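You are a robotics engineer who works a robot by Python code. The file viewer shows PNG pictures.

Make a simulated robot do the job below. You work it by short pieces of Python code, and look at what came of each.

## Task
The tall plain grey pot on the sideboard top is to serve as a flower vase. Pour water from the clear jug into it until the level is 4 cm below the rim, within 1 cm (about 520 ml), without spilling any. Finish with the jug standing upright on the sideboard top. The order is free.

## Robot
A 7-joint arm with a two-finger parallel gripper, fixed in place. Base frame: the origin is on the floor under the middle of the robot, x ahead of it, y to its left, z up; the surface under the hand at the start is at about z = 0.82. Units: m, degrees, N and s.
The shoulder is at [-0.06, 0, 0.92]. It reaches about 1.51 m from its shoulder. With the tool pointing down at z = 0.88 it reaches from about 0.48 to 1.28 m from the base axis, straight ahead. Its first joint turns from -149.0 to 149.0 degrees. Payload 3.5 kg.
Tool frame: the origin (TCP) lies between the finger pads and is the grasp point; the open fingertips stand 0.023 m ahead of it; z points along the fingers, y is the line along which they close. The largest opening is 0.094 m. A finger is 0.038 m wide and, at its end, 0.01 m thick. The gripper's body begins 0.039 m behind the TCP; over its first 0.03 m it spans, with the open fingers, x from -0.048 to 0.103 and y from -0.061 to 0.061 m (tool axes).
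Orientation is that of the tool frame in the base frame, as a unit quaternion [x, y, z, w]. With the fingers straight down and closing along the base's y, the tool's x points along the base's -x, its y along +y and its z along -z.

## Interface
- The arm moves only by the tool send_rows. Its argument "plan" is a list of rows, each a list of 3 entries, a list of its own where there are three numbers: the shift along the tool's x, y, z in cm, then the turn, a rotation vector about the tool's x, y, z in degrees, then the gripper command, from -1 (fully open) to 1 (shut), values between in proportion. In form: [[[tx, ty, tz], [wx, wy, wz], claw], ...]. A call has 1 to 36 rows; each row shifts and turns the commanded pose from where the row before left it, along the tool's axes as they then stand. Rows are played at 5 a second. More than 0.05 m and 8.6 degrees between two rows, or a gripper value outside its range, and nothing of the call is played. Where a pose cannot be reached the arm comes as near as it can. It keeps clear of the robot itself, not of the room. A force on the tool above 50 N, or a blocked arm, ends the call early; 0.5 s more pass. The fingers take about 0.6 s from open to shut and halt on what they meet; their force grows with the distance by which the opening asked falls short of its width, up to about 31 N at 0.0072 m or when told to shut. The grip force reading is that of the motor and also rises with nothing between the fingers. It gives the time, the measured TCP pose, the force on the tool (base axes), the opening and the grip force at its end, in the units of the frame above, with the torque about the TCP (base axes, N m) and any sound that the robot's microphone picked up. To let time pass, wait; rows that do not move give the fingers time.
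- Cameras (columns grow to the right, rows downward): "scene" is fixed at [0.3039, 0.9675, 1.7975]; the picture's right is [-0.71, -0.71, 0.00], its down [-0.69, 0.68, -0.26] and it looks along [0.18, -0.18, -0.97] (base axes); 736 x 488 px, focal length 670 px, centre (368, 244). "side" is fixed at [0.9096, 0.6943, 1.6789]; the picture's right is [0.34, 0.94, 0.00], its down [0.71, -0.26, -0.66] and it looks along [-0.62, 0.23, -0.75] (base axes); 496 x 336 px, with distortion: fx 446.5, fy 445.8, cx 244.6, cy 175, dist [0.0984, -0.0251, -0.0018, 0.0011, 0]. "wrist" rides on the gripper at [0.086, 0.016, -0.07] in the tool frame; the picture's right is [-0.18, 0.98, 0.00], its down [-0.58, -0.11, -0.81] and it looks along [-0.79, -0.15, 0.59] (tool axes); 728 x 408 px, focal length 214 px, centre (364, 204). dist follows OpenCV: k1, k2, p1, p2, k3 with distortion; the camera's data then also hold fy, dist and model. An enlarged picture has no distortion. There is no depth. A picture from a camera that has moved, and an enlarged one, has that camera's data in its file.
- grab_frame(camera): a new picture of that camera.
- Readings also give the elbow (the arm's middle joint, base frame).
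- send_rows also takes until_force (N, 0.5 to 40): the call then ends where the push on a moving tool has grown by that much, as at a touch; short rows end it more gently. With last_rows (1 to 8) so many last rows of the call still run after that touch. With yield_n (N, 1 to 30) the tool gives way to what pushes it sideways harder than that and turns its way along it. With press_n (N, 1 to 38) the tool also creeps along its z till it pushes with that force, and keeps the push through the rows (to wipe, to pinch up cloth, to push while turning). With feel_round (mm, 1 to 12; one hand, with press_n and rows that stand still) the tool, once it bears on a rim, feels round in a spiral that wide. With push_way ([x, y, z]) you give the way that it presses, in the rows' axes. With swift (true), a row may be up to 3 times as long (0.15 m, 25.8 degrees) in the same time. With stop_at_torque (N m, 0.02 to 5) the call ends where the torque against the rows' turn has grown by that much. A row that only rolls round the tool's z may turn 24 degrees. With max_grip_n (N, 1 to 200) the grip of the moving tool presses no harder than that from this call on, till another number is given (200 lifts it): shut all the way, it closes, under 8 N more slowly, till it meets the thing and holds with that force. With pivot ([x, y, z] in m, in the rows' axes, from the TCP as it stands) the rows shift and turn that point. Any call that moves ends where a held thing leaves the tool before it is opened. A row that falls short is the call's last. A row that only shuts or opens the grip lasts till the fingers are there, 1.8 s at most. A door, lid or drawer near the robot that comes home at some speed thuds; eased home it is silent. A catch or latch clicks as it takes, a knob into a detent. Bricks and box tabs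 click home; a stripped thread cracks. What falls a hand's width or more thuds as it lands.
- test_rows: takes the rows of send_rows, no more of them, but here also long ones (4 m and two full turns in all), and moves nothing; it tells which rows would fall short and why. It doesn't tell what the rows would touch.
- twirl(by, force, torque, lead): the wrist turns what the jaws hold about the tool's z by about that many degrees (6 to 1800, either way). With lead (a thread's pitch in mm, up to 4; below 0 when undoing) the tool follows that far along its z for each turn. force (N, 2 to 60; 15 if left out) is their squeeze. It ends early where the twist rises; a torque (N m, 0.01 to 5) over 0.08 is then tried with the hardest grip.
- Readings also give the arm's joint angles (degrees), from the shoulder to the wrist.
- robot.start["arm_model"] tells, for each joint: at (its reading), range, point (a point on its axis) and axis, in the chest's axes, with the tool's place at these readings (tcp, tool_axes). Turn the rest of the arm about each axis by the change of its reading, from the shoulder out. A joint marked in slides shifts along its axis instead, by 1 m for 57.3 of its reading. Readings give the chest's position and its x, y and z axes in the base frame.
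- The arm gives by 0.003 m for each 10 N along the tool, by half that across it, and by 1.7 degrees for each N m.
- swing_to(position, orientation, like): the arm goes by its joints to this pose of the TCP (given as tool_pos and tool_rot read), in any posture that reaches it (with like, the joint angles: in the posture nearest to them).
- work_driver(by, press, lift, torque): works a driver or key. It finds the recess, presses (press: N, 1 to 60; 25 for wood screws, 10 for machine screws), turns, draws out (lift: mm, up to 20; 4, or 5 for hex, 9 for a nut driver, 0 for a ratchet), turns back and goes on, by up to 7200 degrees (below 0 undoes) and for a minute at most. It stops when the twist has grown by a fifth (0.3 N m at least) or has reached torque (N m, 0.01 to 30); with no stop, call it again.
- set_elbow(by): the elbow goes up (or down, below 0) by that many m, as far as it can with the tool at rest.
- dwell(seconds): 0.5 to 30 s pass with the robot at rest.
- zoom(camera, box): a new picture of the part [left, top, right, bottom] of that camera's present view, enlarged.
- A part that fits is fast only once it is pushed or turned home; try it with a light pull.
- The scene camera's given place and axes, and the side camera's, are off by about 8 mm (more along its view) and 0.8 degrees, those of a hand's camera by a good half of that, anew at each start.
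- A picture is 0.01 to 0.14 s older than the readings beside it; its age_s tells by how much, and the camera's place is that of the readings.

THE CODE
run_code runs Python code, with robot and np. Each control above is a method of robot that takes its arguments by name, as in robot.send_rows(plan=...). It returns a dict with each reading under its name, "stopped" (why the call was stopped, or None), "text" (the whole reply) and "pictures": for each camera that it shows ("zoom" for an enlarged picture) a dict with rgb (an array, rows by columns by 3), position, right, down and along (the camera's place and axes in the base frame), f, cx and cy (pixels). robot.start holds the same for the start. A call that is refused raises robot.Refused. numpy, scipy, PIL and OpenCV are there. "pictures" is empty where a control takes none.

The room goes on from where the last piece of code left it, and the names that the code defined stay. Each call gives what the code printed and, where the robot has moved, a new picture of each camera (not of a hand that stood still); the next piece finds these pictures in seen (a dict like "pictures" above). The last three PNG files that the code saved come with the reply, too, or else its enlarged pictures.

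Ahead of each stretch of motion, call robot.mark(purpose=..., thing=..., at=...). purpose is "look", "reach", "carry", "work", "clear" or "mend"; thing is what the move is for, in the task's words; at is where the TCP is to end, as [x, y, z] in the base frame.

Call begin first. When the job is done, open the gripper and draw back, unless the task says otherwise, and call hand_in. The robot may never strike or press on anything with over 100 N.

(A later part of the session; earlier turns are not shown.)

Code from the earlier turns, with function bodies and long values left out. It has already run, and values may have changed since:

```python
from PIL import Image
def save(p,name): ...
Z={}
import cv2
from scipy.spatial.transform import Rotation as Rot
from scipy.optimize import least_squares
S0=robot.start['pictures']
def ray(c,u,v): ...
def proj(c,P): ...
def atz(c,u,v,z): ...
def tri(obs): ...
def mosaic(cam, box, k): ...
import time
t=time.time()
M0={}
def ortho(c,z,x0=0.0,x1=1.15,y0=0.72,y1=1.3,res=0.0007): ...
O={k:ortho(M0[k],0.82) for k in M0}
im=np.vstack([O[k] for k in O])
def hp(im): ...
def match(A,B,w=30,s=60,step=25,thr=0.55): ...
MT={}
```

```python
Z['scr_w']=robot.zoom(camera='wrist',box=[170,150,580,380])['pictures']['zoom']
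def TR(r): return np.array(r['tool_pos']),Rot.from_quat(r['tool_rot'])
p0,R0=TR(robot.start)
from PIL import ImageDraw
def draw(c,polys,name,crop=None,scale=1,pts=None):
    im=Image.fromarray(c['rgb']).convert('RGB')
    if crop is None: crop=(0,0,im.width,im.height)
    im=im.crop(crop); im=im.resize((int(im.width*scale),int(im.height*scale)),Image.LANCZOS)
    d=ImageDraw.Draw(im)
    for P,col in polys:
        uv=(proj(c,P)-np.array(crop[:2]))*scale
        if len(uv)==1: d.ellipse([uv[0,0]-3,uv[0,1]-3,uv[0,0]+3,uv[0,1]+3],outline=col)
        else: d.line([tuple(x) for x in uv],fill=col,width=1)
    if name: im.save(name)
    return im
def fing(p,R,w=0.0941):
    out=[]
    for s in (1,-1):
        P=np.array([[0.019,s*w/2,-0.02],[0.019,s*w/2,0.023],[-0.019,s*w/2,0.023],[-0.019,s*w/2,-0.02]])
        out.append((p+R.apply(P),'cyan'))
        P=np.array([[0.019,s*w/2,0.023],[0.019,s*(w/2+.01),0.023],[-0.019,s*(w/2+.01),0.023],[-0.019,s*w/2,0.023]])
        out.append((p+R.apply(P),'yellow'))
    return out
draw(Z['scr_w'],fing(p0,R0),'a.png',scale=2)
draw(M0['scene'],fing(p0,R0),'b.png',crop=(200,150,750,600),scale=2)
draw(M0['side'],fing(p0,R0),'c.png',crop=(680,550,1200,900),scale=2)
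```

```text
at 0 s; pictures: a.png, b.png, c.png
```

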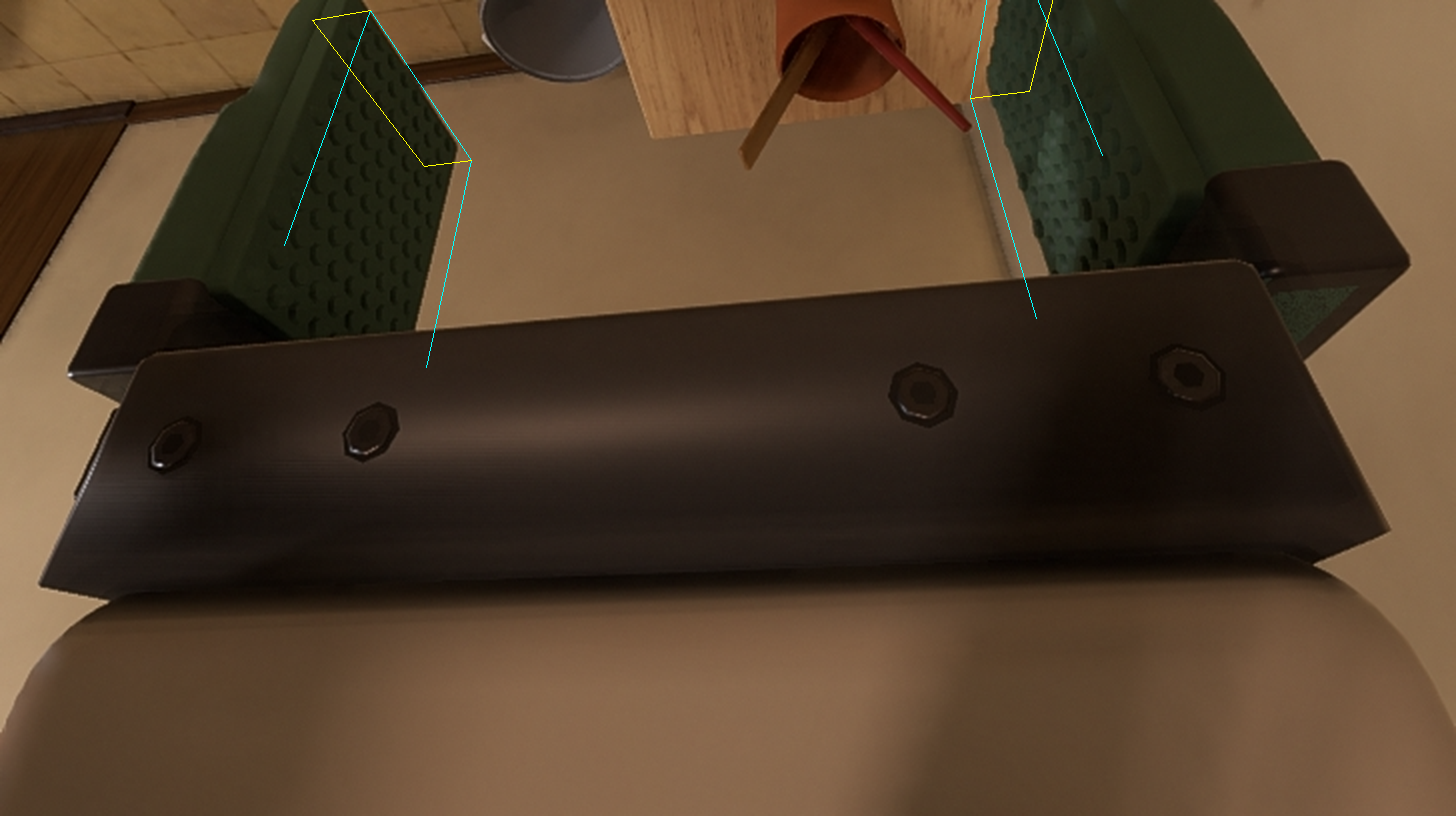

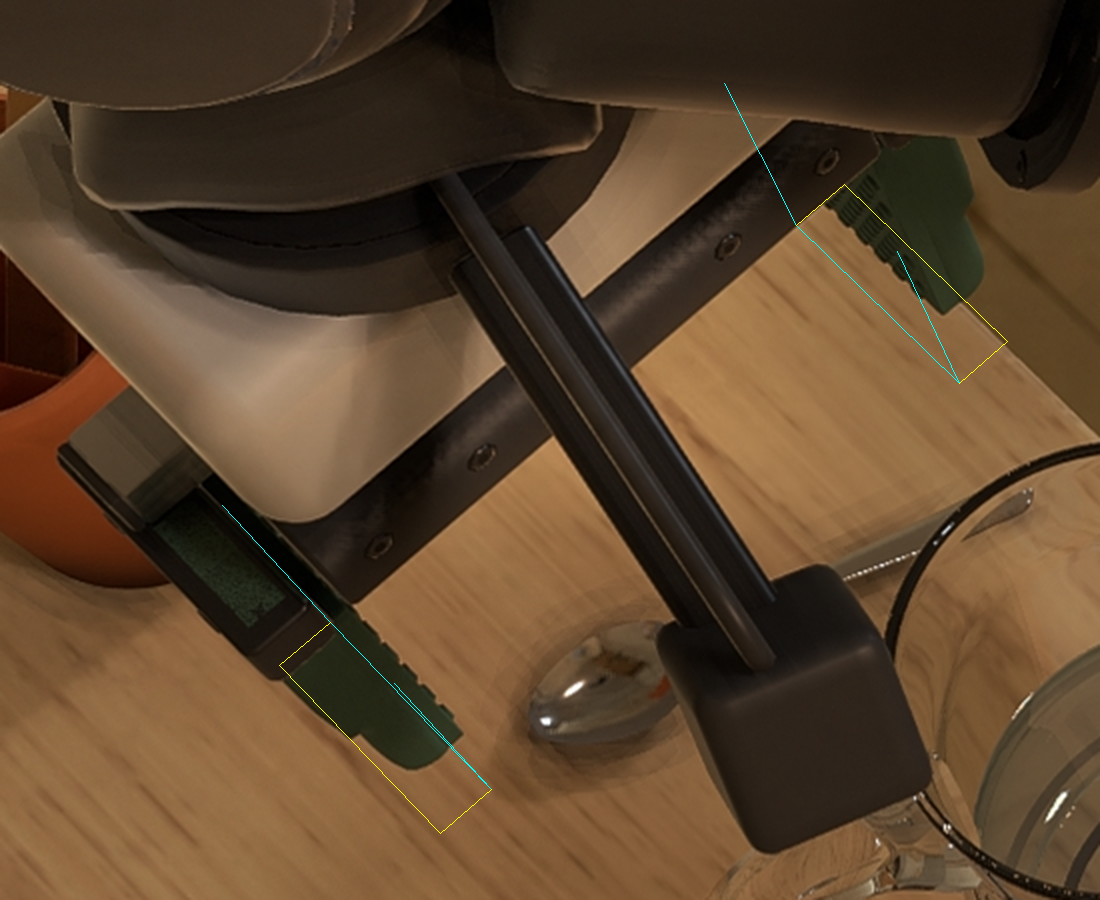

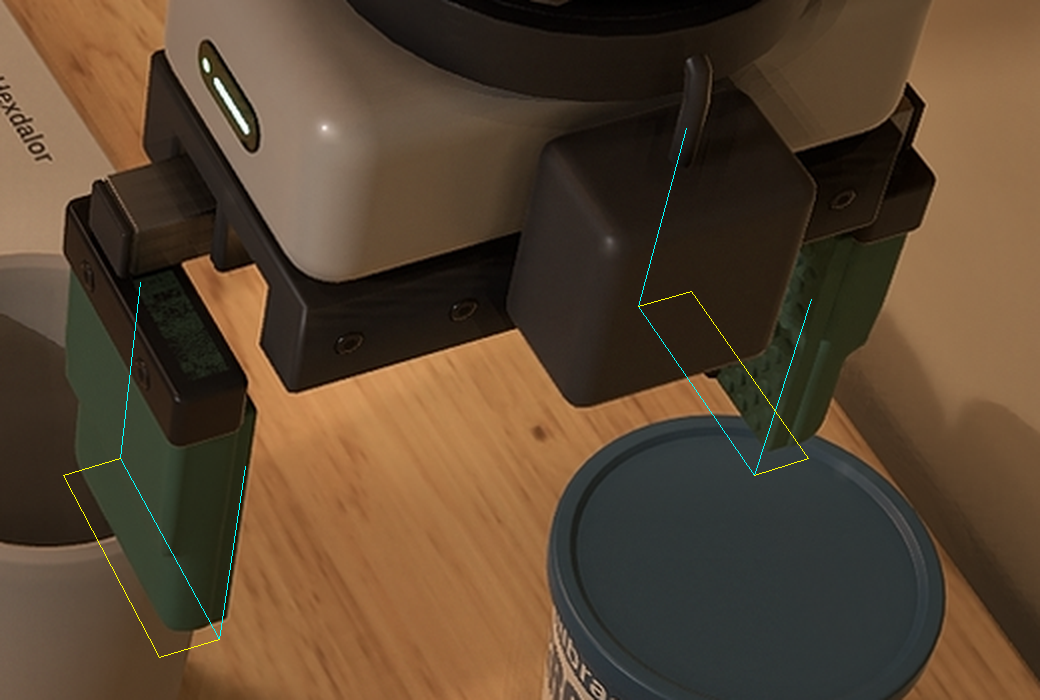

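```python
def o2w(x,y,z,x0=0.0,y1=1.3,res=0.0007): return np.stack([x0+(x+0.5)*res,y1-(y+0.5)*res,np.full(len(x),z)],1)
PM=[]
for (a,b),m in MT.items():
    if len(m)<5: continue
    m=m[m[:,4]>0.85]
    Hh,inl=cv2.findHomography(m[:,:2],m[:,2:4],cv2.RANSAC,1.0)
    m=m[inl.ravel()>0]; print(a,b,len(m))
    PM.append((a,b,proj(M0[a],o2w(m[:,0],m[:,1],0.82)),proj(M0[b],o2w(m[:,2],m[:,3],0.82)),'top'))
OF={k:ortho(M0[k],0.0,x0=-0.6,x1=1.8,y0=0.0,y1=1.0,res=0.0015) for k in M0}
def match2(A,B,w=45,s=45,step=25,thr=0.7):
    a,b=hp(A),hp(B); out=[]
    for y in range(w+s,a.shape[0]-w-s,step):
        for x in range(w+s,a.shape[1]-w-s,step):
            if A[y-w:y+w,x-w:x+w].sum(2).min()<30 or B[y-w:y+w,x-w:x+w].sum(2).min()<30: continue
            r=cv2.matchTemplate(b[y-w-s:y+w+s,x-w-s:x+w+s],a[y-w:y+w,x-w:x+w],cv2.TM_CCOEFF_NORMED)
            _,m,_,(i,j)=cv2.minMaxLoc(r)
            if m>thr and 0<i<2*s and 0<j<2*s:
                dx=0.5*(r[j,i-1]-r[j,i+1])/(r[j,i-1]-2*r[j,i]+r[j,i+1]); dy=0.5*(r[j-1,i]-r[j+1,i])/(r[j-1,i]-2*r[j,i]+r[j+1,i])
                out.append((x-0.5,y-0.5,x-0.5+i-s+dx,y-0.5+j-s+dy,m))
    return np.array(out)
for a,b in [('scene','side'),('scene','wrist')]:
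    m=match2(OF[a],OF[b])
    if len(m)<6: print('few',a,b,m); continue
    m=m[m[:,4]>0.85]
    if len(m)<6: print('few',a,b,m); continue
    Hh,inl=cv2.estimateAffine2D(m[:,:2].copy(),m[:,2:4].copy(),ransacReprojThreshold=1.0)
    m=m[inl.ravel()>0]; print('floor',a,b,len(m),m[:3])
    PM.append((a,b,proj(M0[a],o2w(m[:,0],m[:,1],0,-0.6,1.0,0.0015)),proj(M0[b],o2w(m[:,2],m[:,3],0,-0.6,1.0,0.0015)),'floor'))
def adj(c,e):
    # e: shift and rotvec in the camera's own axes
    B=np.stack([c['right'],c['down'],c['along']],1); U,_,Vt=np.linalg.svd(B); B=U@Vt
    B2=B@Rot.from_rotvec(e[3:6]).as_matrix()
    o=dict(c); o.update(position=np.array(c['position'])+B@e[:3],right=B2[:,0],down=B2[:,1],along=B2[:,2]); return o
def atzv(c,uv,z):
    d=np.outer((uv[:,0]-c['cx'])/c['f'],c['right'])+np.outer((uv[:,1]-c['cy'])/c['f'],c['down'])+c['along']
    return c['position']+d*((z-c['position'][2])/d[:,2])[:,None]
GM=[ # cam name, cam, kind, sx, sy, u, v, sigma m
 ('wrist',M0['wrist'],'f',1,-1,250,735,.0007),('wrist',M0['wrist'],'f',-1,-1,397,958,.0007),('wrist',M0['wrist'],'f',1,1,1195,585,.0007),('wrist',M0['wrist'],'f',-1,1,1145,855,.001),
 ('scene',M0['scene'],'f',1,1,431,517.5,.001),('scene',M0['scene'],'f',1,-1,674,307.5,.001),
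 ('side',M0['side'],'f',-1,-1,794,860,.001),('side',M0['side'],'f',-1,1,1067.5,775,.001),
 ('wrist',Z['scr_w'],'s2',1,-1,87.5,222.5,.0002),('wrist',Z['scr_w'],'s1',1,-1,185.5,216,.0002),('wrist',Z['scr_w'],'s1',1,1,461.5,197.5,.0002),('wrist',Z['scr_w'],'s2',1,1,593.5,188,.0002),
 ('scene',M0['scene'],'s2',1,1,390,423,.0003),('scene',M0['scene'],'s1',1,1,441.5,378.5,.0003),('scene',M0['scene'],'s1',1,-1,564,273,.0003),('scene',M0['scene'],'s2',1,-1,614,230.5,.0003),
 ('side',M0['side'],'s2',-1,-1,854.5,721.5,.0003),('side',M0['side'],'s1',-1,-1,912,704.5,.0003),('side',M0['side'],'s2',-1,1,1101.5,650,.0003)]
names=['scene','side','wrist']
def res(x,verbose=False):
    E={n:x[6*i:6*i+6] for i,n in enumerate(names)}; zt,fx,fy,fz,sa,b1,b2,sc=x[18:26]
    r=[]
    for n in names:
        k=0.55 if n=='wrist' else 1
        r+=list(E[n][:3]/(k*np.array([.005,.005,.009])))+list(E[n][3:]/(k*np.radians(.55)))
    r+=[(zt-.82)/.008,(fx-.019)/.001,(fy-.0475)/.001,(fz-.023)/.0007]
    C={n:adj(M0[n],E[n]) for n in names}
    for a,b,ua,ub,kind in PM:
        z=zt if kind=='top' else 0
        d=(atzv(C[a],ua,z)-atzv(C[b],ub,z))[:,:2]
        if verbose: print(a,b,kind,np.abs(d).mean(0),np.abs(d).max())
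        r+=list(d.ravel()/(0.0005 if kind=='top' else 0.0015))
    for n,c,kind,sx,sy,u,v,sg in GM:
        cc=adj(c,E[n]); q={'f':[sx*fx,sy*fy,fz],'s1':[sx*sa,sy*b1,sc],'s2':[sx*sa,sy*b2,sc]}[kind]
        P=p0+R0.apply(q); dep=(P-cc['position'])@cc['along']
        d=(proj(cc,P)[0]-[u,v])/cc['f']*dep
        if verbose: print(n,kind,sx,sy,d*1000)
        r+=list(d/sg)
    return np.array(r)
x0=np.r_[np.zeros(18),.82,.019,.0475,.023,.025,.02,.04,-.045]
sol=least_squares(res,x0,x_scale=0.01,loss='soft_l1'); X=sol.x
res(X,True); E={n:X[6*i:6*i+6] for i,n in enumerate(names)}
for n in names: print(n,E[n][:3]*1000,np.degrees(E[n][3:]))
print(X[18:]); cov=np.linalg.inv(sol.jac.T@sol.jac); print(np.sqrt(np.diag(cov)))
```

```text
scene side 100
scene wrist 69
floor scene side 0 []
few scene wrist []
scene side top [0.0001 0.    ] 0.0007142112059174699
scene wrist top [0.0001 0.0001] 0.00042594499777481865
code7:57: RuntimeWarning: Mean of empty slice.
  if verbose: print(a,b,kind,np.abs(d).mean(0),np.abs(d).max())
numpy/_core/_methods.py:136: RuntimeWarning: invalid value encountered in divide
  ret = um.true_divide(
Traceback (most recent call last):
  File "code7", line 68, in <module>
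    res(X,True); E={n:X[6*i:6*i+6] for i,n in enumerate(names)}
    ~~~^^^^^^^^
  File "code7", line 57, in res
    if verbose: print(a,b,kind,np.abs(d).mean(0),np.abs(d).max())
                                                 ~~~~~~~~~~~~~^^
ValueError: zero-size array to reduction operation maximum which has no identity
at 0 s; pictures: none, as the robot has not moved
```

```python
PM=[p for p in PM if len(p[2])]
def report():
    global E
    res(X,True); E={n:X[6*i:6*i+6] for i,n in enumerate(names)}
    for n in names: print(n,E[n][:3]*1000,np.degrees(E[n][3:]))
    print(X[18:]); cov=np.linalg.inv(sol.jac.T@sol.jac); print(np.sqrt(np.diag(cov)))
report()
OF={k:ortho(adj(M0[k],E[k]),0.0,x0=-0.6,x1=1.8,y0=0.0,y1=1.0,res=0.0015) for k in M0}
im=np.vstack([OF[k] for k in O]); Image.fromarray(im).resize((im.shape[1]*2//3,im.shape[0]*2//3)).save('ortho.png')
```

```text
scene side top [0.0001 0.    ] 0.0007142112059174699
scene wrist top [0.0001 0.0001] 0.00042594499777481865
wrist f 1 -1 [-0.2354 -0.0233]
wrist f -1 -1 [-0.1846 -0.1048]
wrist f 1 1 [ 0.1123 -0.1386]
wrist f -1 1 [-0.1584  1.0826]
scene f 1 1 [ 0.4506 -0.1289]
scene f 1 -1 [-0.5453 -0.0265]
side f -1 -1 [-0.3    -0.0401]
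side f -1 1 [-0.9782  0.334 ]
wrist s2 1 -1 [0.0115 0.0471]
wrist s1 1 -1 [0.0094 0.0051]
wrist s1 1 1 [-0.037 -0.066]
wrist s2 1 1 [ 0.0058 -0.0093]
scene s2 1 1 [-0.0381 -0.0033]
scene s1 1 1 [-0.0242  0.0381]
scene s1 1 -1 [ 0.0641 -0.0022]
scene s2 1 -1 [-0.0449 -0.0452]
side s2 -1 -1 [0.0924 0.0121]
side s1 -1 -1 [0.0243 0.0911]
side s2 -1 1 [ 0.0247 -0.1477]
scene [-2.9444 -3.4342  3.19  ] [-1.1046  0.3915  0.0286]
side [-1.5158  3.4583 -2.0993] [ 0.0836 -0.0656  0.1641]
wrist [-0.6117  3.3236  5.495 ] [ 0.5407  0.3313 -0.1496]
[ 0.819   0.0186  0.048   0.023   0.026   0.0216  0.0394 -0.0479]
[0.0019 0.0016 0.0053 0.0021 0.0018 0.0026 0.0014 0.0009 0.005  0.0011
 0.0019 0.0021 0.0002 0.0008 0.0012 0.0024 0.0023 0.0018 0.0038 0.0004
 0.0005 0.0007 0.0005 0.0002 0.0004 0.0011]
at 0 s; pictures: ortho.png
```

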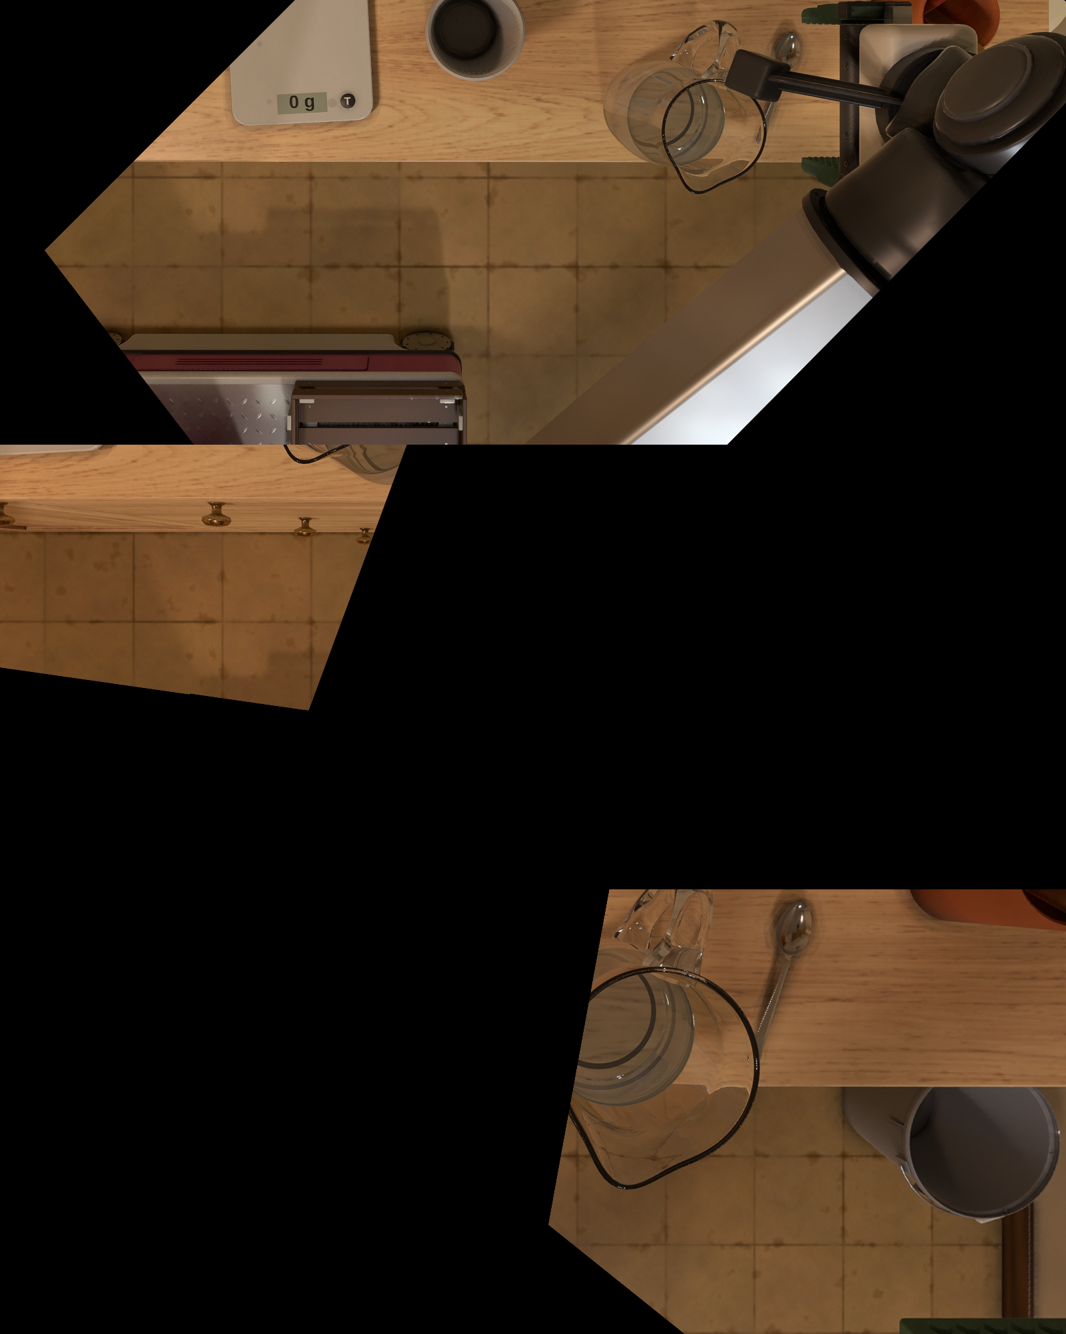

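```python
C0={n:adj(M0[n],E[n]) for n in names}
ZC={k:adj(v,E[{'s':'scene','d':'side','w':'wrist','e':'side'}[k[-1]]]) for k,v in Z.items()}
ZT=X[18]
print('spout',tri([(ZC['jug_s'],533,112),(ZC['jug_d'],103/2,262/2),(ZC['jug_w'],77,138)]))
def dark(c,z,box,res=0.0004):
    o=ortho(c,z,*box,res=res); g=o.astype(np.float32).sum(2); return np.clip((130-g)/80,0,1)*(g>5)
box=(0.53,0.70,0.77,0.95)
for z in np.arange(1.005,1.045,0.003):
    d=[dark(C0[n],z,box) for n in names]; print(round(z,3),int((d[0]*d[1]).sum()),int((d[0]*d[2]).sum()),int((d[1]*d[2]).sum()))
```

```text
spout (array([0.5877, 0.7966, 1.0291]), [0.001, 0.0001, 0.0011])
1.005 183 872 72
1.008 190 924 80
1.011 202 1002 97
1.014 216 1102 95
1.017 231 1254 116
1.02 257 1546 179
1.023 317 1909 392
1.026 1413 2241 1380
1.029 2429 2336 2180
1.032 401 2029 658
1.035 245 1637 289
1.038 247 1292 129
1.041 253 1079 94
1.044 261 880 82
at 0 s; pictures: none, as the robot has not moved
```

```python
ZR=1.0282; rs=0.0003
d=[dark(C0[n],ZR,box,rs) for n in names]
ds=(d[0]>.5).astype(int)+(d[1]>.5)+(d[2]>.5)
Image.fromarray((np.stack(d,2)*255).astype(np.uint8)).save('a.png')
ii,jj=np.nonzero((d[1]>.5)&(ds>=2)); RP=np.stack([box[0]+jj*rs,box[3]-ii*rs],1)
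c=np.array([0.613,0.858])
for it in range(3):
    v=RP-c; ang=np.degrees(np.arctan2(v[:,1],v[:,0])); m=np.abs((ang+110+180)%360-180)>60
    s=least_squares(lambda x:np.linalg.norm(RP[m]-x[:2],axis=1)-x[2],[*c,0.05],loss='soft_l1',f_scale=.001); c=s.x[:2]
print(s.x); JC=c; JR=s.x[2]
v=RP-c; ang=np.degrees(np.arctan2(v[:,1],v[:,0])); rr=np.linalg.norm(v,axis=1)
for a in range(-170,-50,5):
    m=np.abs(ang-a)<2.5
    if m.any(): print(a,round(rr[m].mean(),4),round(rr[m].min(),4),round(rr[m].max(),4))
```

```text
[0.6073 0.8551 0.049 ]
-170 0.0491 0.0479 0.0503
-165 0.0492 0.0478 0.0502
-160 0.0492 0.0478 0.0502
-155 0.0491 0.0478 0.0502
-150 0.0491 0.0479 0.0503
-145 0.0493 0.0481 0.0506
-140 0.0499 0.0484 0.0515
-135 0.051 0.0491 0.0527
-130 0.0528 0.0506 0.0549
-125 0.0552 0.0527 0.0576
-120 0.0579 0.0556 0.0603
-115 0.0603 0.0583 0.0623
-110 0.0611 0.0598 0.0629
-105 0.061 0.0593 0.0626
-100 0.0593 0.0572 0.0614
-95 0.0567 0.0543 0.0592
-90 0.054 0.0516 0.0564
-85 0.0518 0.0499 0.054
-80 0.0502 0.0487 0.052
-75 0.0494 0.048 0.0507
-70 0.0491 0.0477 0.0503
-65 0.0489 0.0476 0.0501
-60 0.0487 0.0475 0.0498
-55 0.0488 0.0475 0.0498
at 0 s; pictures: a.png
```

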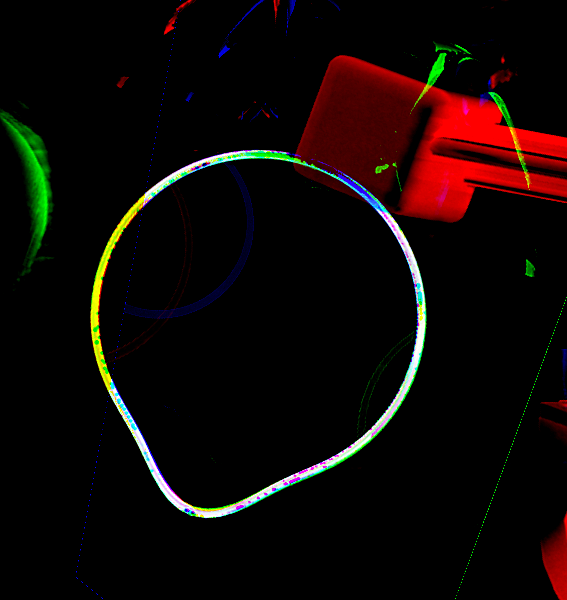

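```python
AH=np.radians(71.5); eh=np.array([np.cos(AH),np.sin(AH),0]); el=np.array([-np.sin(AH),np.cos(AH),0]); ez=np.array([0,0,1.])
J0=np.array([*JC,ZT])
def planeview(c,o,e1,e2,r1,r2,res,grid=0.01):
    a=np.arange(r1[0],r1[1],res); b=np.arange(r2[1],r2[0],-res); A,B=np.meshgrid(a,b)
    P=o+A.reshape(-1,1)*e1+B.reshape(-1,1)*e2; uv=proj(c,P)-0.5
    im=cv2.remap(c['rgb'],uv[:,0].reshape(A.shape).astype(np.float32),uv[:,1].reshape(A.shape).astype(np.float32),cv2.INTER_CUBIC)
    im=np.clip(im.astype(float)*1.3,0,255).astype(np.uint8)
    if grid:
        for g in np.arange(np.ceil(r1[0]/grid)*grid,r1[1],grid):
            for h in np.arange(np.ceil(r2[0]/grid)*grid,r2[1],grid):
                cv2.circle(im,(int(round((g-r1[0])/res)),int(round((r2[1]-h)/res))),1,(0,255,255),-1)
            cv2.putText(im,'%d'%round(g*100),(int((g-r1[0])/res)-5,12),0,0.4,(255,255,255))
        for h in np.arange(np.ceil(r2[0]/grid)*grid,r2[1],grid): cv2.putText(im,'%d'%round(h*100),(0,int((r2[1]-h)/res)+4),0,0.4,(255,255,255))
    return im
ZC['h_s']=adj(robot.zoom(camera='scene',box=[160,170,283,252])['pictures']['zoom'],E['scene'])
ZC['h_d']=adj(robot.zoom(camera='side',box=[275,278,358,334])['pictures']['zoom'],E['side'])
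ZC['h_w']=adj(robot.zoom(camera='wrist',box=[310,0,432,68])['pictures']['zoom'],E['wrist'])
ims=[planeview(ZC[k],J0,eh,ez,(0.02,0.13),(0.02,0.23),0.00025) for k in ['h_s','h_d','h_w']]
Image.fromarray(np.hstack(ims)).save('a.png')
save(ZC['h_s'],'b.png'); save(ZC['h_w'],'c.png')
for n in names: print(n,(C0[n]['position']-J0)@np.stack([eh,el,ez],1))
```

```text
scene [0.0111 0.3184 0.9763]
side [-0.0582 -0.3417  0.8592]
wrist [0.0441 0.0967 0.5005]
at 0 s; pictures: a.png, b.png, c.png
```

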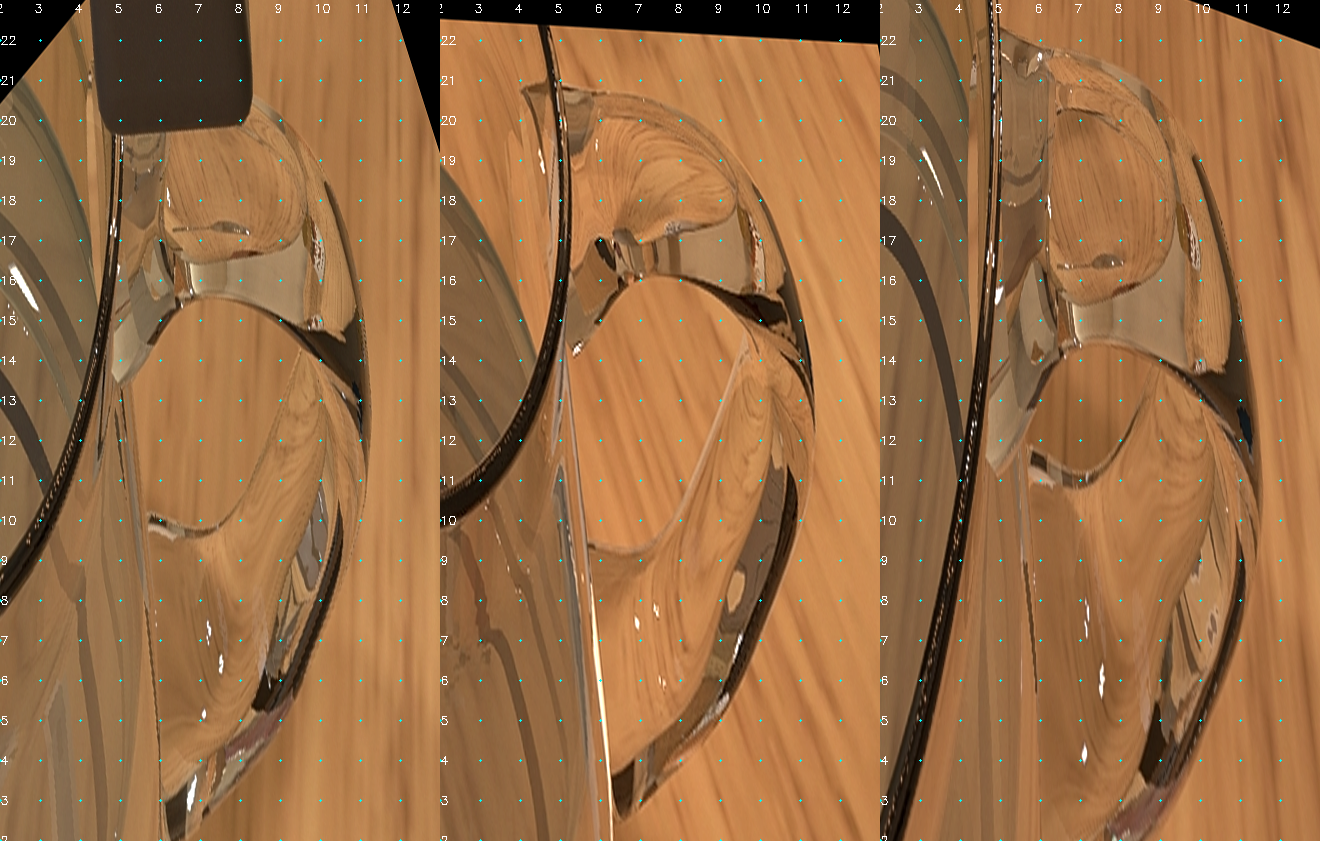

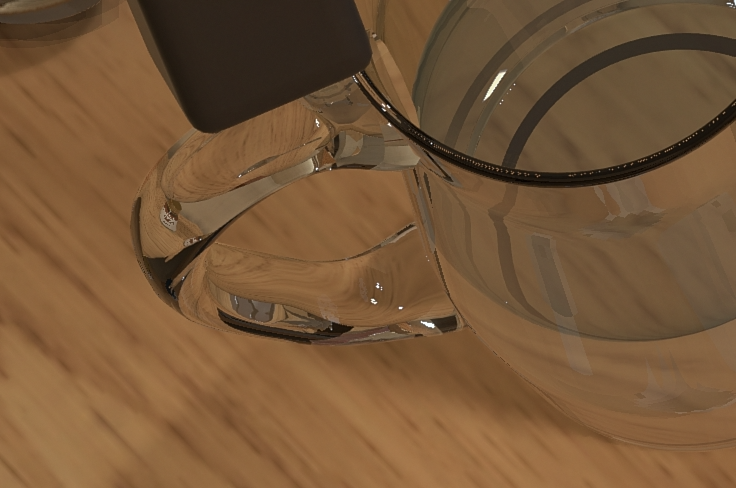

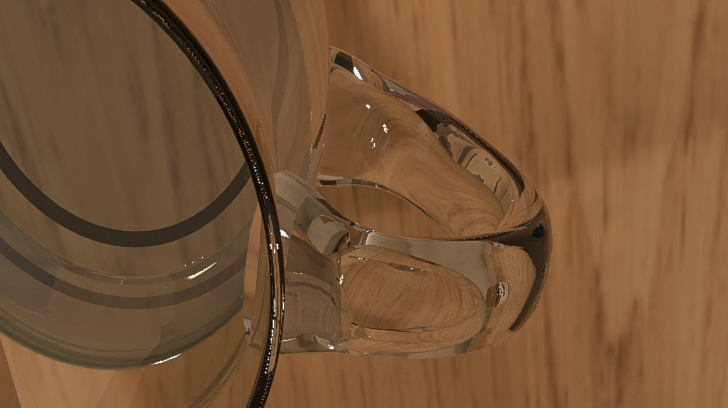

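```python
def circ(cx,cy,z,r,n=120):
    t=np.linspace(0,2*np.pi,n); return np.stack([cx+r*np.cos(t),cy+r*np.sin(t),np.full(n,z)],1)
def fitcirc(obs,x0,fixc=None):
    def f(x):
        cc=fixc if fixc is not None else x[2:4]
        return np.concatenate([np.linalg.norm(atzv(c,np.array(uv,float),x[0])[:,:2]-cc,axis=1)-x[1] for c,uv in obs])
    s=least_squares(f,x0,x_scale=.01); return s.x,np.round(s.fun*1000,1)
# water surface edge
print(fitcirc([(ZC['jug_s'],[(425,157),(350,182),(312,230),(480,168),(425,397),(490,382),(553,280)]),(ZC['jug_d'],[(370/2,266/2),(250/2,305/2),(500/2,305/2)]),(ZC['jug_w'],[(345,229),(250,190),(200,110),(186,30)])],[.92,.055],JC))
ZC['j6_s']=adj(robot.zoom(camera='scene',box=[195,140,345,250])['pictures']['zoom'],E['scene'])
ZC['j6_d']=adj(robot.zoom(camera='side',box=[232,275,322,336])['pictures']['zoom'],E['side'])
def enh(c,g=2.0):
    o=dict(c); a=c['rgb'].astype(float); o['rgb']=np.clip((a-a.mean((0,1)))*g+128,0,255).astype(np.uint8); return o
draw(enh(ZC['j6_s']),[],'a.png',scale=2); draw(enh(ZC['j6_d']),[],'b.png',scale=2.5)
```

```text
(array([0.9196, 0.0534]), array([ 0.1,  0.2, -0.9, -0.2, -0.8,  0.9,  0.6,  1. , -0.4,  0.2, -0.1,
        0.7, -0.3, -1.1]))
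at 0 s; pictures: a.png, b.png
```

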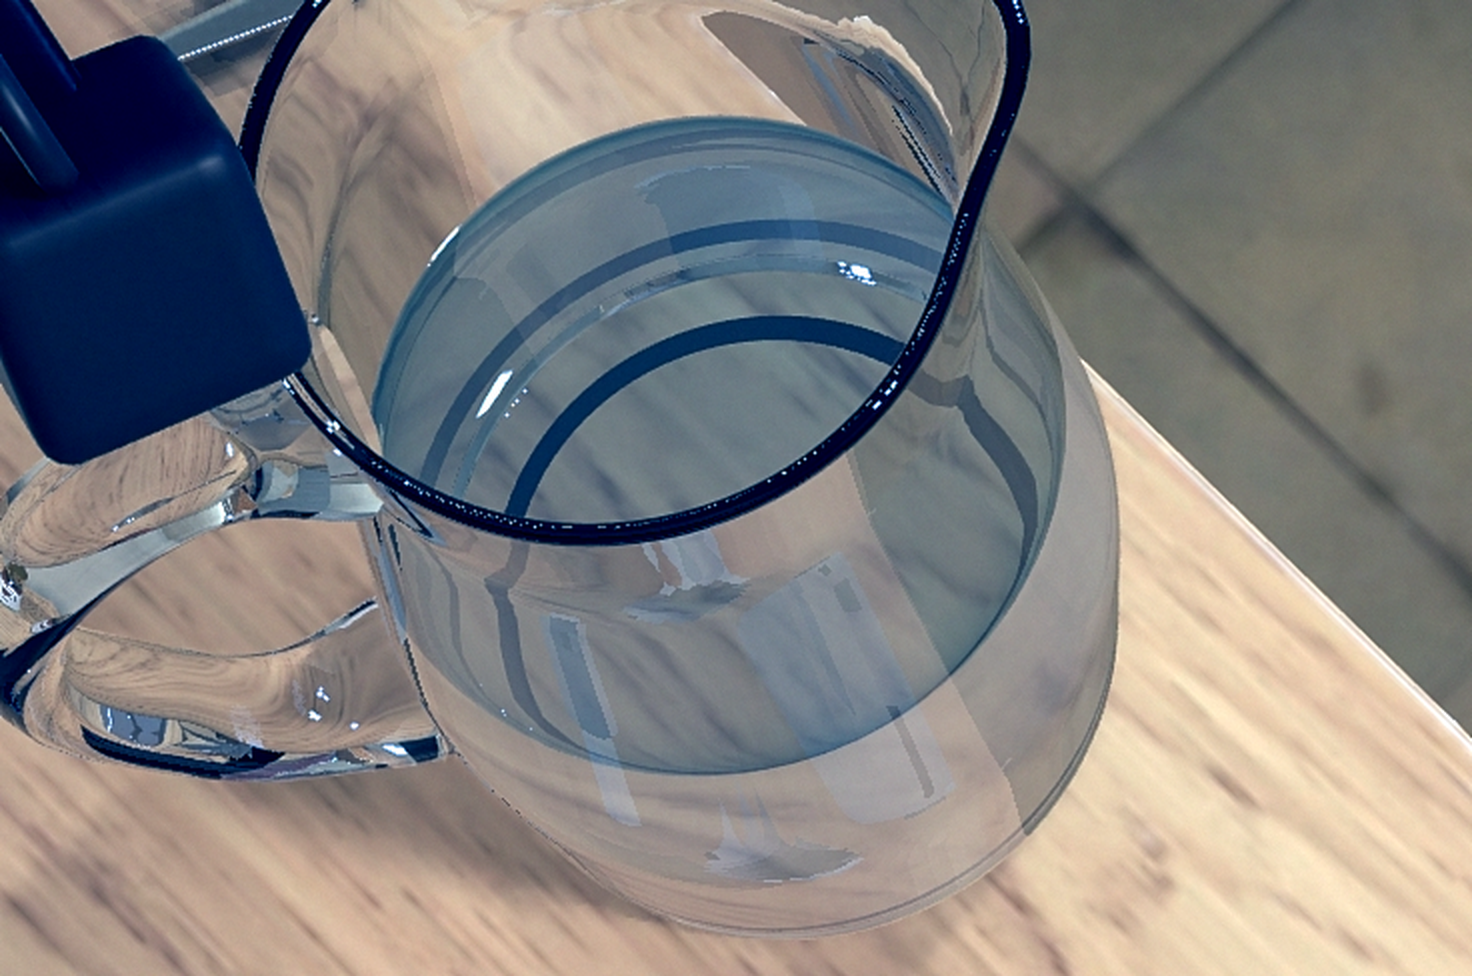

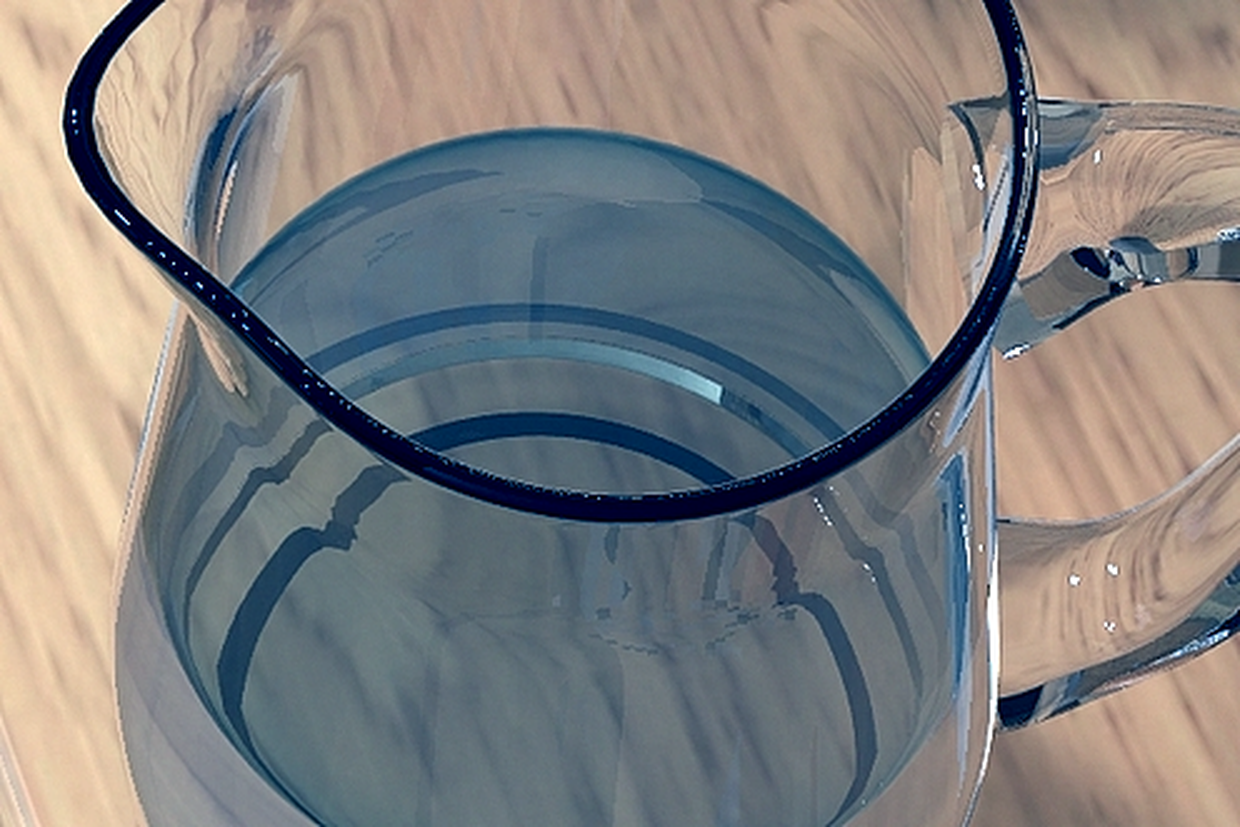

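```python
hs=np.arange(0,0.21,0.01)
def env(obs,cc):
    R=[]
    for c,uv,sc in obs:
        for u,v in uv:
            R.append([np.linalg.norm(atz(c,u/sc,v/sc,ZT+h)[:2]-cc) for h in hs])
    return np.array(R)
sil=[(ZC['j6_s'],[(985,222),(1040,290),(1080,360),(1108,440),(1121,530),(1116,640),(1098,730),(1060,795),(990,870),(900,922),(800,938),(700,930),(620,900),(560,850),(495,795),(455,755),(420,690),(395,630),(370,550)],2),
     (ZC['j6_d'],[(176,300),(155,380),(135,470),(118,560),(113,650),(122,740),(145,820),(995,360),(996,450),(998,550),(1001,650),(995,740),(968,820)],2.5)]
R=env(sil,JC)
for h,r,i in zip(hs,R.min(0),R.argmin(0)): print(round(h,2),round(r,4),i)
# pot
print('pot inner',fitcirc([(ZC['pot_s'],[(360,89),(195,250),(360,421),(526,255),(243,137),(478,138),(243,372),(478,372)]),(ZC['pot_d'],[(317/2,190/2),(480/2,338/2),(480/2,66/2),(370/2,290/2),(370/2,97/2)])],[.98,.046,.39,.94]))
print('pot outer',fitcirc([(ZC['pot_s'],[(360,71),(176,255),(360,436),(539,255)]),(ZC['pot_d'],[(298/2,200/2),(480/2,53/2)])],[.98,.046,.39,.94]))
ZC['pot6_s']=adj(robot.zoom(camera='scene',box=[269,310,392,398])['pictures']['zoom'],E['scene'])
o=dict(ZC['pot6_s']); o['rgb']=(255*(o['rgb']/255.)**0.55).astype(np.uint8)
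draw(o,[],'a.png',scale=2)
```

```text
0.0 0.0544 10
0.01 0.0552 25
0.02 0.0556 25
0.03 0.0563 25
0.04 0.0572 25
0.05 0.0584 25
0.06 0.0587 16
0.07 0.0579 17
0.08 0.0572 17
0.09 0.0561 18
0.1 0.0549 0
0.11 0.0533 0
0.12 0.052 0
0.13 0.0509 0
0.14 0.0501 0
0.15 0.0495 0
0.16 0.0493 0
0.17 0.0494 0
0.18 0.0496 26
0.19 0.0502 26
0.2 0.0513 26
pot inner (array([0.9636, 0.0474, 0.3824, 0.9507]), array([ 0.2,  0.1,  0. ,  0.8,  0.6,  0.3, -0.3,  0.8, -0.4,  0.1, -1.1,
       -1.4,  0.2]))
pot outer (array([0.9632, 0.0524, 0.3833, 0.9506]), array([-0.1,  0.1, -0.1,  0.2, -0.1, -0. ]))
at 0 s; pictures: a.png
```

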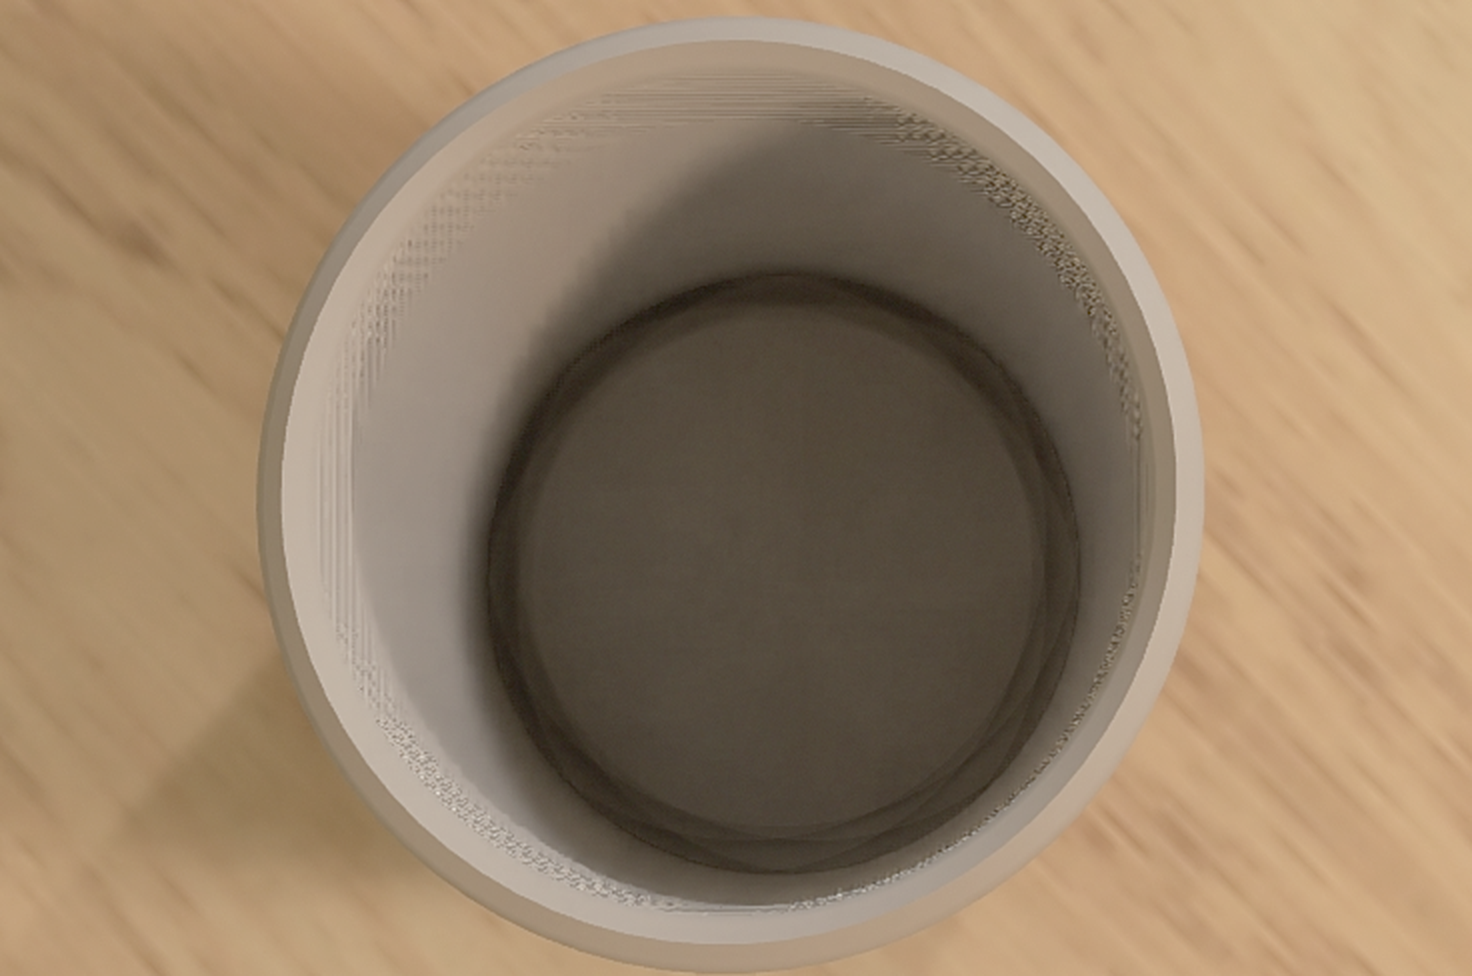

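```python
c=ZC['pot6_s']; h2=lambda L:[(u/2,v/2) for u,v in L]
top=h2([(740,40),(281,490),(730,944),(1175,490)])
print('ridge',fitcirc([(c,top),(ZC['pot_d'],h2([(308,190),(490,345)]))],[.965,.05,.383,.95]))
PC=np.array([0.3833,0.9506])
for z in [0.96,0.963,0.966]:
    print(z,np.linalg.norm(atzv(c,np.array(h2([(740,66),(312,490),(730,916),(1148,490)])),z)[:,:2]-PC,axis=1))
print('bottom',fitcirc([(c,h2([(790,272),(487,575),(785,873),(1081,570)]))],[.83,.04],PC))
R=env([(ZC['pot_d'],[(298,200),(303,280),(311,380),(320,480),(326,540),(360,595),(420,622),(480,629),(550,616),(600,580),(625,520),(641,430)],2)],PC)
print(R.min(0))
print('tub',fitcirc([(C0['side'],[(955,830),(1040,757),(1152,850),(1060,912)]),(C0['scene'],[(625,1120),(670,1152),(698,1195)])],[.92,.055,.45,1.13]))
print('tub base',atz(C0['side'],1035,988,ZT))
print('jar',fitcirc([(C0['side'],[(1238,1235),(1295,1177),(1375,1255),(1320,1303)]),(C0['wrist'],[(1280,300),(1410,150),(1482,215),(1340,366)])],[.92,.035,.7,1.13]))
print('brushpot',fitcirc([(C0['scene'],[(85,290),(180,198),(160,360)]),(C0['wrist'],[(945,771),(853,850),(930,893),(1029,820)])],[.92,.04,.93,.97]))
print('brush tip',tri([(C0['scene'],0,311),(C0['wrist'],1115,930)]))
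print('scale',[atz(C0['scene'],u,v,0.84) for u,v in [(1335,1103),(1597,1345),(1036,1440)]])
# shelf edge
for z in [1.4,1.45,1.5,1.55,1.6,1.65]:
    print(z,atz(C0['scene'],0,460,z),atz(C0['scene'],925,1463,z),'side',atz(C0['side'],1385,5,z),atz(C0['side'],1563,135,z))
print('wall',atz(C0['side'],1400,1170,ZT))
```

```text
ridge (array([0.965 , 0.0494, 0.3835, 0.9505]), array([-0.1,  0. ,  0. , -0.2,  0.2, -0. ]))
0.96 [0.0474 0.0467 0.0461 0.0462]
0.963 [0.047  0.0463 0.0462 0.0462]
0.966 [0.0466 0.046  0.0463 0.0462]
bottom (array([0.8273, 0.0381]), array([ 0.1, -0.2, -0.2,  0.3]))
[0.0421 0.0452 0.0454 0.0467 0.0472 0.0465 0.0469 0.0485 0.0499 0.0523
 0.0512 0.0507 0.0515 0.0534 0.0523 0.0526 0.054  0.0567 0.0603 0.0648
 0.0699]
tub (array([0.9085, 0.0522, 0.4594, 1.1258]), array([-0.6, -0.4,  0.4, -0.4,  0.2, -0.3,  1.3]))
tub base [0.4988 1.1123 0.819 ]
jar (array([0.9092, 0.0301, 0.6999, 1.1164]), array([-0.1, -0.3, -0. , -0.2, -0.2,  0.6, -0.3,  0.5]))
brushpot (array([0.9257, 0.0422, 0.9174, 0.9668]), array([-0.3,  0.1, -1.5, -0.2,  0.8, -1.1,  2.1]))
brush tip (array([0.8877, 1.0276, 1.0244]), [0.0008, 0.0008])
scale [array([0.2667, 0.8472, 0.84  ]), array([0.1075, 0.8416, 0.84  ]), array([0.2591, 1.051 , 0.84  ])]
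1.4 [0.5791 1.0183 1.4   ] [0.3   1.019 1.4  ] side [0.5027 1.1099 1.4   ] [0.5826 1.1108 1.4   ]
1.45 [0.5449 1.0118 1.45  ] [0.3011 1.0124 1.45  ] side [0.5764 1.0347 1.45  ] [0.6419 1.0354 1.45  ]
1.5 [0.5107 1.0052 1.5   ] [0.3023 1.0057 1.5   ] side [0.6501 0.9595 1.5   ] [0.7013 0.9601 1.5   ]
1.55 [0.4766 0.9987 1.55  ] [0.3034 0.9991 1.55  ] side [0.7238 0.8843 1.55  ] [0.7606 0.8847 1.55  ]
1.6 [0.4424 0.9922 1.6   ] [0.3045 0.9925 1.6   ] side [0.7975 0.8091 1.6   ] [0.82   0.8094 1.6   ]
1.65 [0.4082 0.9856 1.65  ] [0.3056 0.9859 1.65  ] side [0.8713 0.7339 1.65  ] [0.8793 0.734  1.65  ]
wall [0.6606 1.2342 0.819 ]
at 0 s; pictures: none, as the robot has not moved
```

```python
def totool(c,u,v,axis,val):
    o,d=ray(c,u,v); o=R0.inv().apply(o-p0); d=R0.inv().apply(d); return o+d*(val-o[axis])/d[axis]
for nm,uv in [('box bottom near',(970,752)),('box top near',(985,670)),('box bottom far',(1062,728)),('box top far',(1087,645))]: print(nm,totool(C0['side'],*uv,0,-0.047))
for nm,uv in [('rail bottom',(828,745)),('rail top',(833,692))]: print(nm,totool(C0['side'],*uv,0,-0.0255))
for nm,uv in [('green top',(807,752)),('green top2',(803,770))]: print(nm,totool(C0['side'],*uv,0,-0.019))
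for nm,uv in [('rail b',(140/2,360/2)),('rail b',(1250/2,262/2)),('rail t',(40/2,585/2)),('rail t',(1388/2,530/2))]: print(nm,totool(ZC['scr_w'],*uv,0,0.0255))
AM=robot.start['arm_model']; CH=np.array(robot.start['chest position']); CA=np.array(robot.start['chest axes']).T
def FK(q,full=False):
    Rm=np.eye(3); t=np.zeros(3); pts=[]
    for i in range(7):
        a=np.array(AM['axis'][i]); a=a/np.linalg.norm(a); p=np.array(AM['point'][i]); dq=np.radians(q[i]-AM['at'][i])
        pts.append(CH+CA@(Rm@p+t))
        if AM['slides'][i]: t=t+Rm@a*dq
        else:
            Ri=Rot.from_rotvec(a*dq).as_matrix(); t=t+Rm@(p-Ri@p); Rm=Rm@Ri
    P=CH+CA@(Rm@np.array(AM['tcp'])+t); RR=Rot.from_matrix(CA@Rm@np.array(AM['tool_axes']).T)
    return (P,RR,pts) if full else (P,RR)
print(FK(AM['at'])[0],FK(AM['at'])[1].as_quat())
def IK(p,R,q0):
    def f(q):
        P,RR=FK(q); return np.r_[(P-p)*100,(RR*R.inv()).as_rotvec()*20,(q[2]-q[3])*.01]
    return least_squares(f,q0).x
def graspR(lean,sx):
    l=np.radians(lean); z=-(np.sin(l)*eh+np.cos(l)*ez); x=sx*(np.cos(l)*eh-np.sin(l)*ez)
    return Rot.from_matrix(np.stack([x,np.cross(z,x),z],1))
def row(pa,Ra,pb,Rb,g):
    return [list(map(float,Ra.inv().apply(pb-pa)*100)),list(map(float,np.degrees((Ra.inv()*Rb).as_rotvec()))),float(g)]
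from scipy.spatial.transform import Slerp
for sx in (-1,1):
  for lean in (0,6,10,13):
    pg=J0+0.071*eh+0.168*ez; Rg=graspR(lean,sx); Rv=graspR(0,sx); pm=pg+0.1*ez
    r=robot.test_rows(plan=[row(p0,R0,pm,Rv,-1),row(pm,Rv,pg,Rg,-1)])
    print(sx,lean,np.round(IK(pg,Rg,[-53,102,17,17,0,-105,-18 if sx<0 else 160]),1),r['text'][:400])
```

```text
box bottom near [-0.047  -0.0147 -0.048 ]
box top near [-0.047  -0.0166 -0.0824]
box bottom far [-0.047   0.0145 -0.0463]
box top far [-0.047   0.0142 -0.0804]
rail bottom [-0.0255 -0.0465 -0.04  ]
rail top [-0.0255 -0.0476 -0.063 ]
green top [-0.019  -0.049  -0.0305]
green top2 [-0.019  -0.0494 -0.0225]
rail b [ 0.0255 -0.0474 -0.0393]
rail b [ 0.0255  0.0472 -0.0392]
rail t [ 0.0255 -0.0471 -0.0581]
rail t [ 0.0255  0.0471 -0.0581]
[0.6103 0.9111 1.2538] [-0.0001  1.      0.0003  0.0001]
-1 0 [ -53.2  101.7   18.2   18.2    0.  -101.7  -18.3] would fall short: row 1 (row 1: the arm would meet the robot's body; short by 0.08 m and 35.0 degrees; another posture of the arm reaches the last pose)
-1 6 [ -53.5  101.5   18.7   18.7   -1.9 -107.2  -18.5] would fall short: row 1, 2 (row 1: the arm would meet the robot's body; short by 0.08 m and 35.0 degrees; another posture of the arm reaches the last pose)
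-1 10 [ -53.6  101.3   19.    19.    -3.3 -110.8  -18.8] would fall short: row 1, 2 (row 1: the arm would meet the robot's body; short by 0.08 m and 35.0 degrees; no clear posture reaches the last pose from here; it does with the tool turned by [13.0, 7.0, -2.0] degrees about the base axes)
-1 13 [ -53.8  101.2   19.2   19.2   -4.3 -113.5  -19. ] would fall short: row 1, 2 (row 1: the arm would meet the robot's body; short by 0.08 m and 35.0 degrees; no clear posture reaches the last pose from here; it does with the tool turned by [13.0, 6.0, -2.0] degrees about the base axes)
1 0 [ -53.2  101.7   18.2   18.2    0.  -101.7  161.7] every row is in reach
1 6 [ -53.5  101.5   18.7   18.7   -1.9 -107.2  161.5] every row is in reach
1 10 [ -53.7  101.3   19.    19.    -3.3 -110.8  161.2] every row is in reach
1 13 [ -53.8  101.2   19.2   19.2   -4.3 -113.5  161. ] every row is in reach
at 0 s; pictures: scene, wrist, side
```

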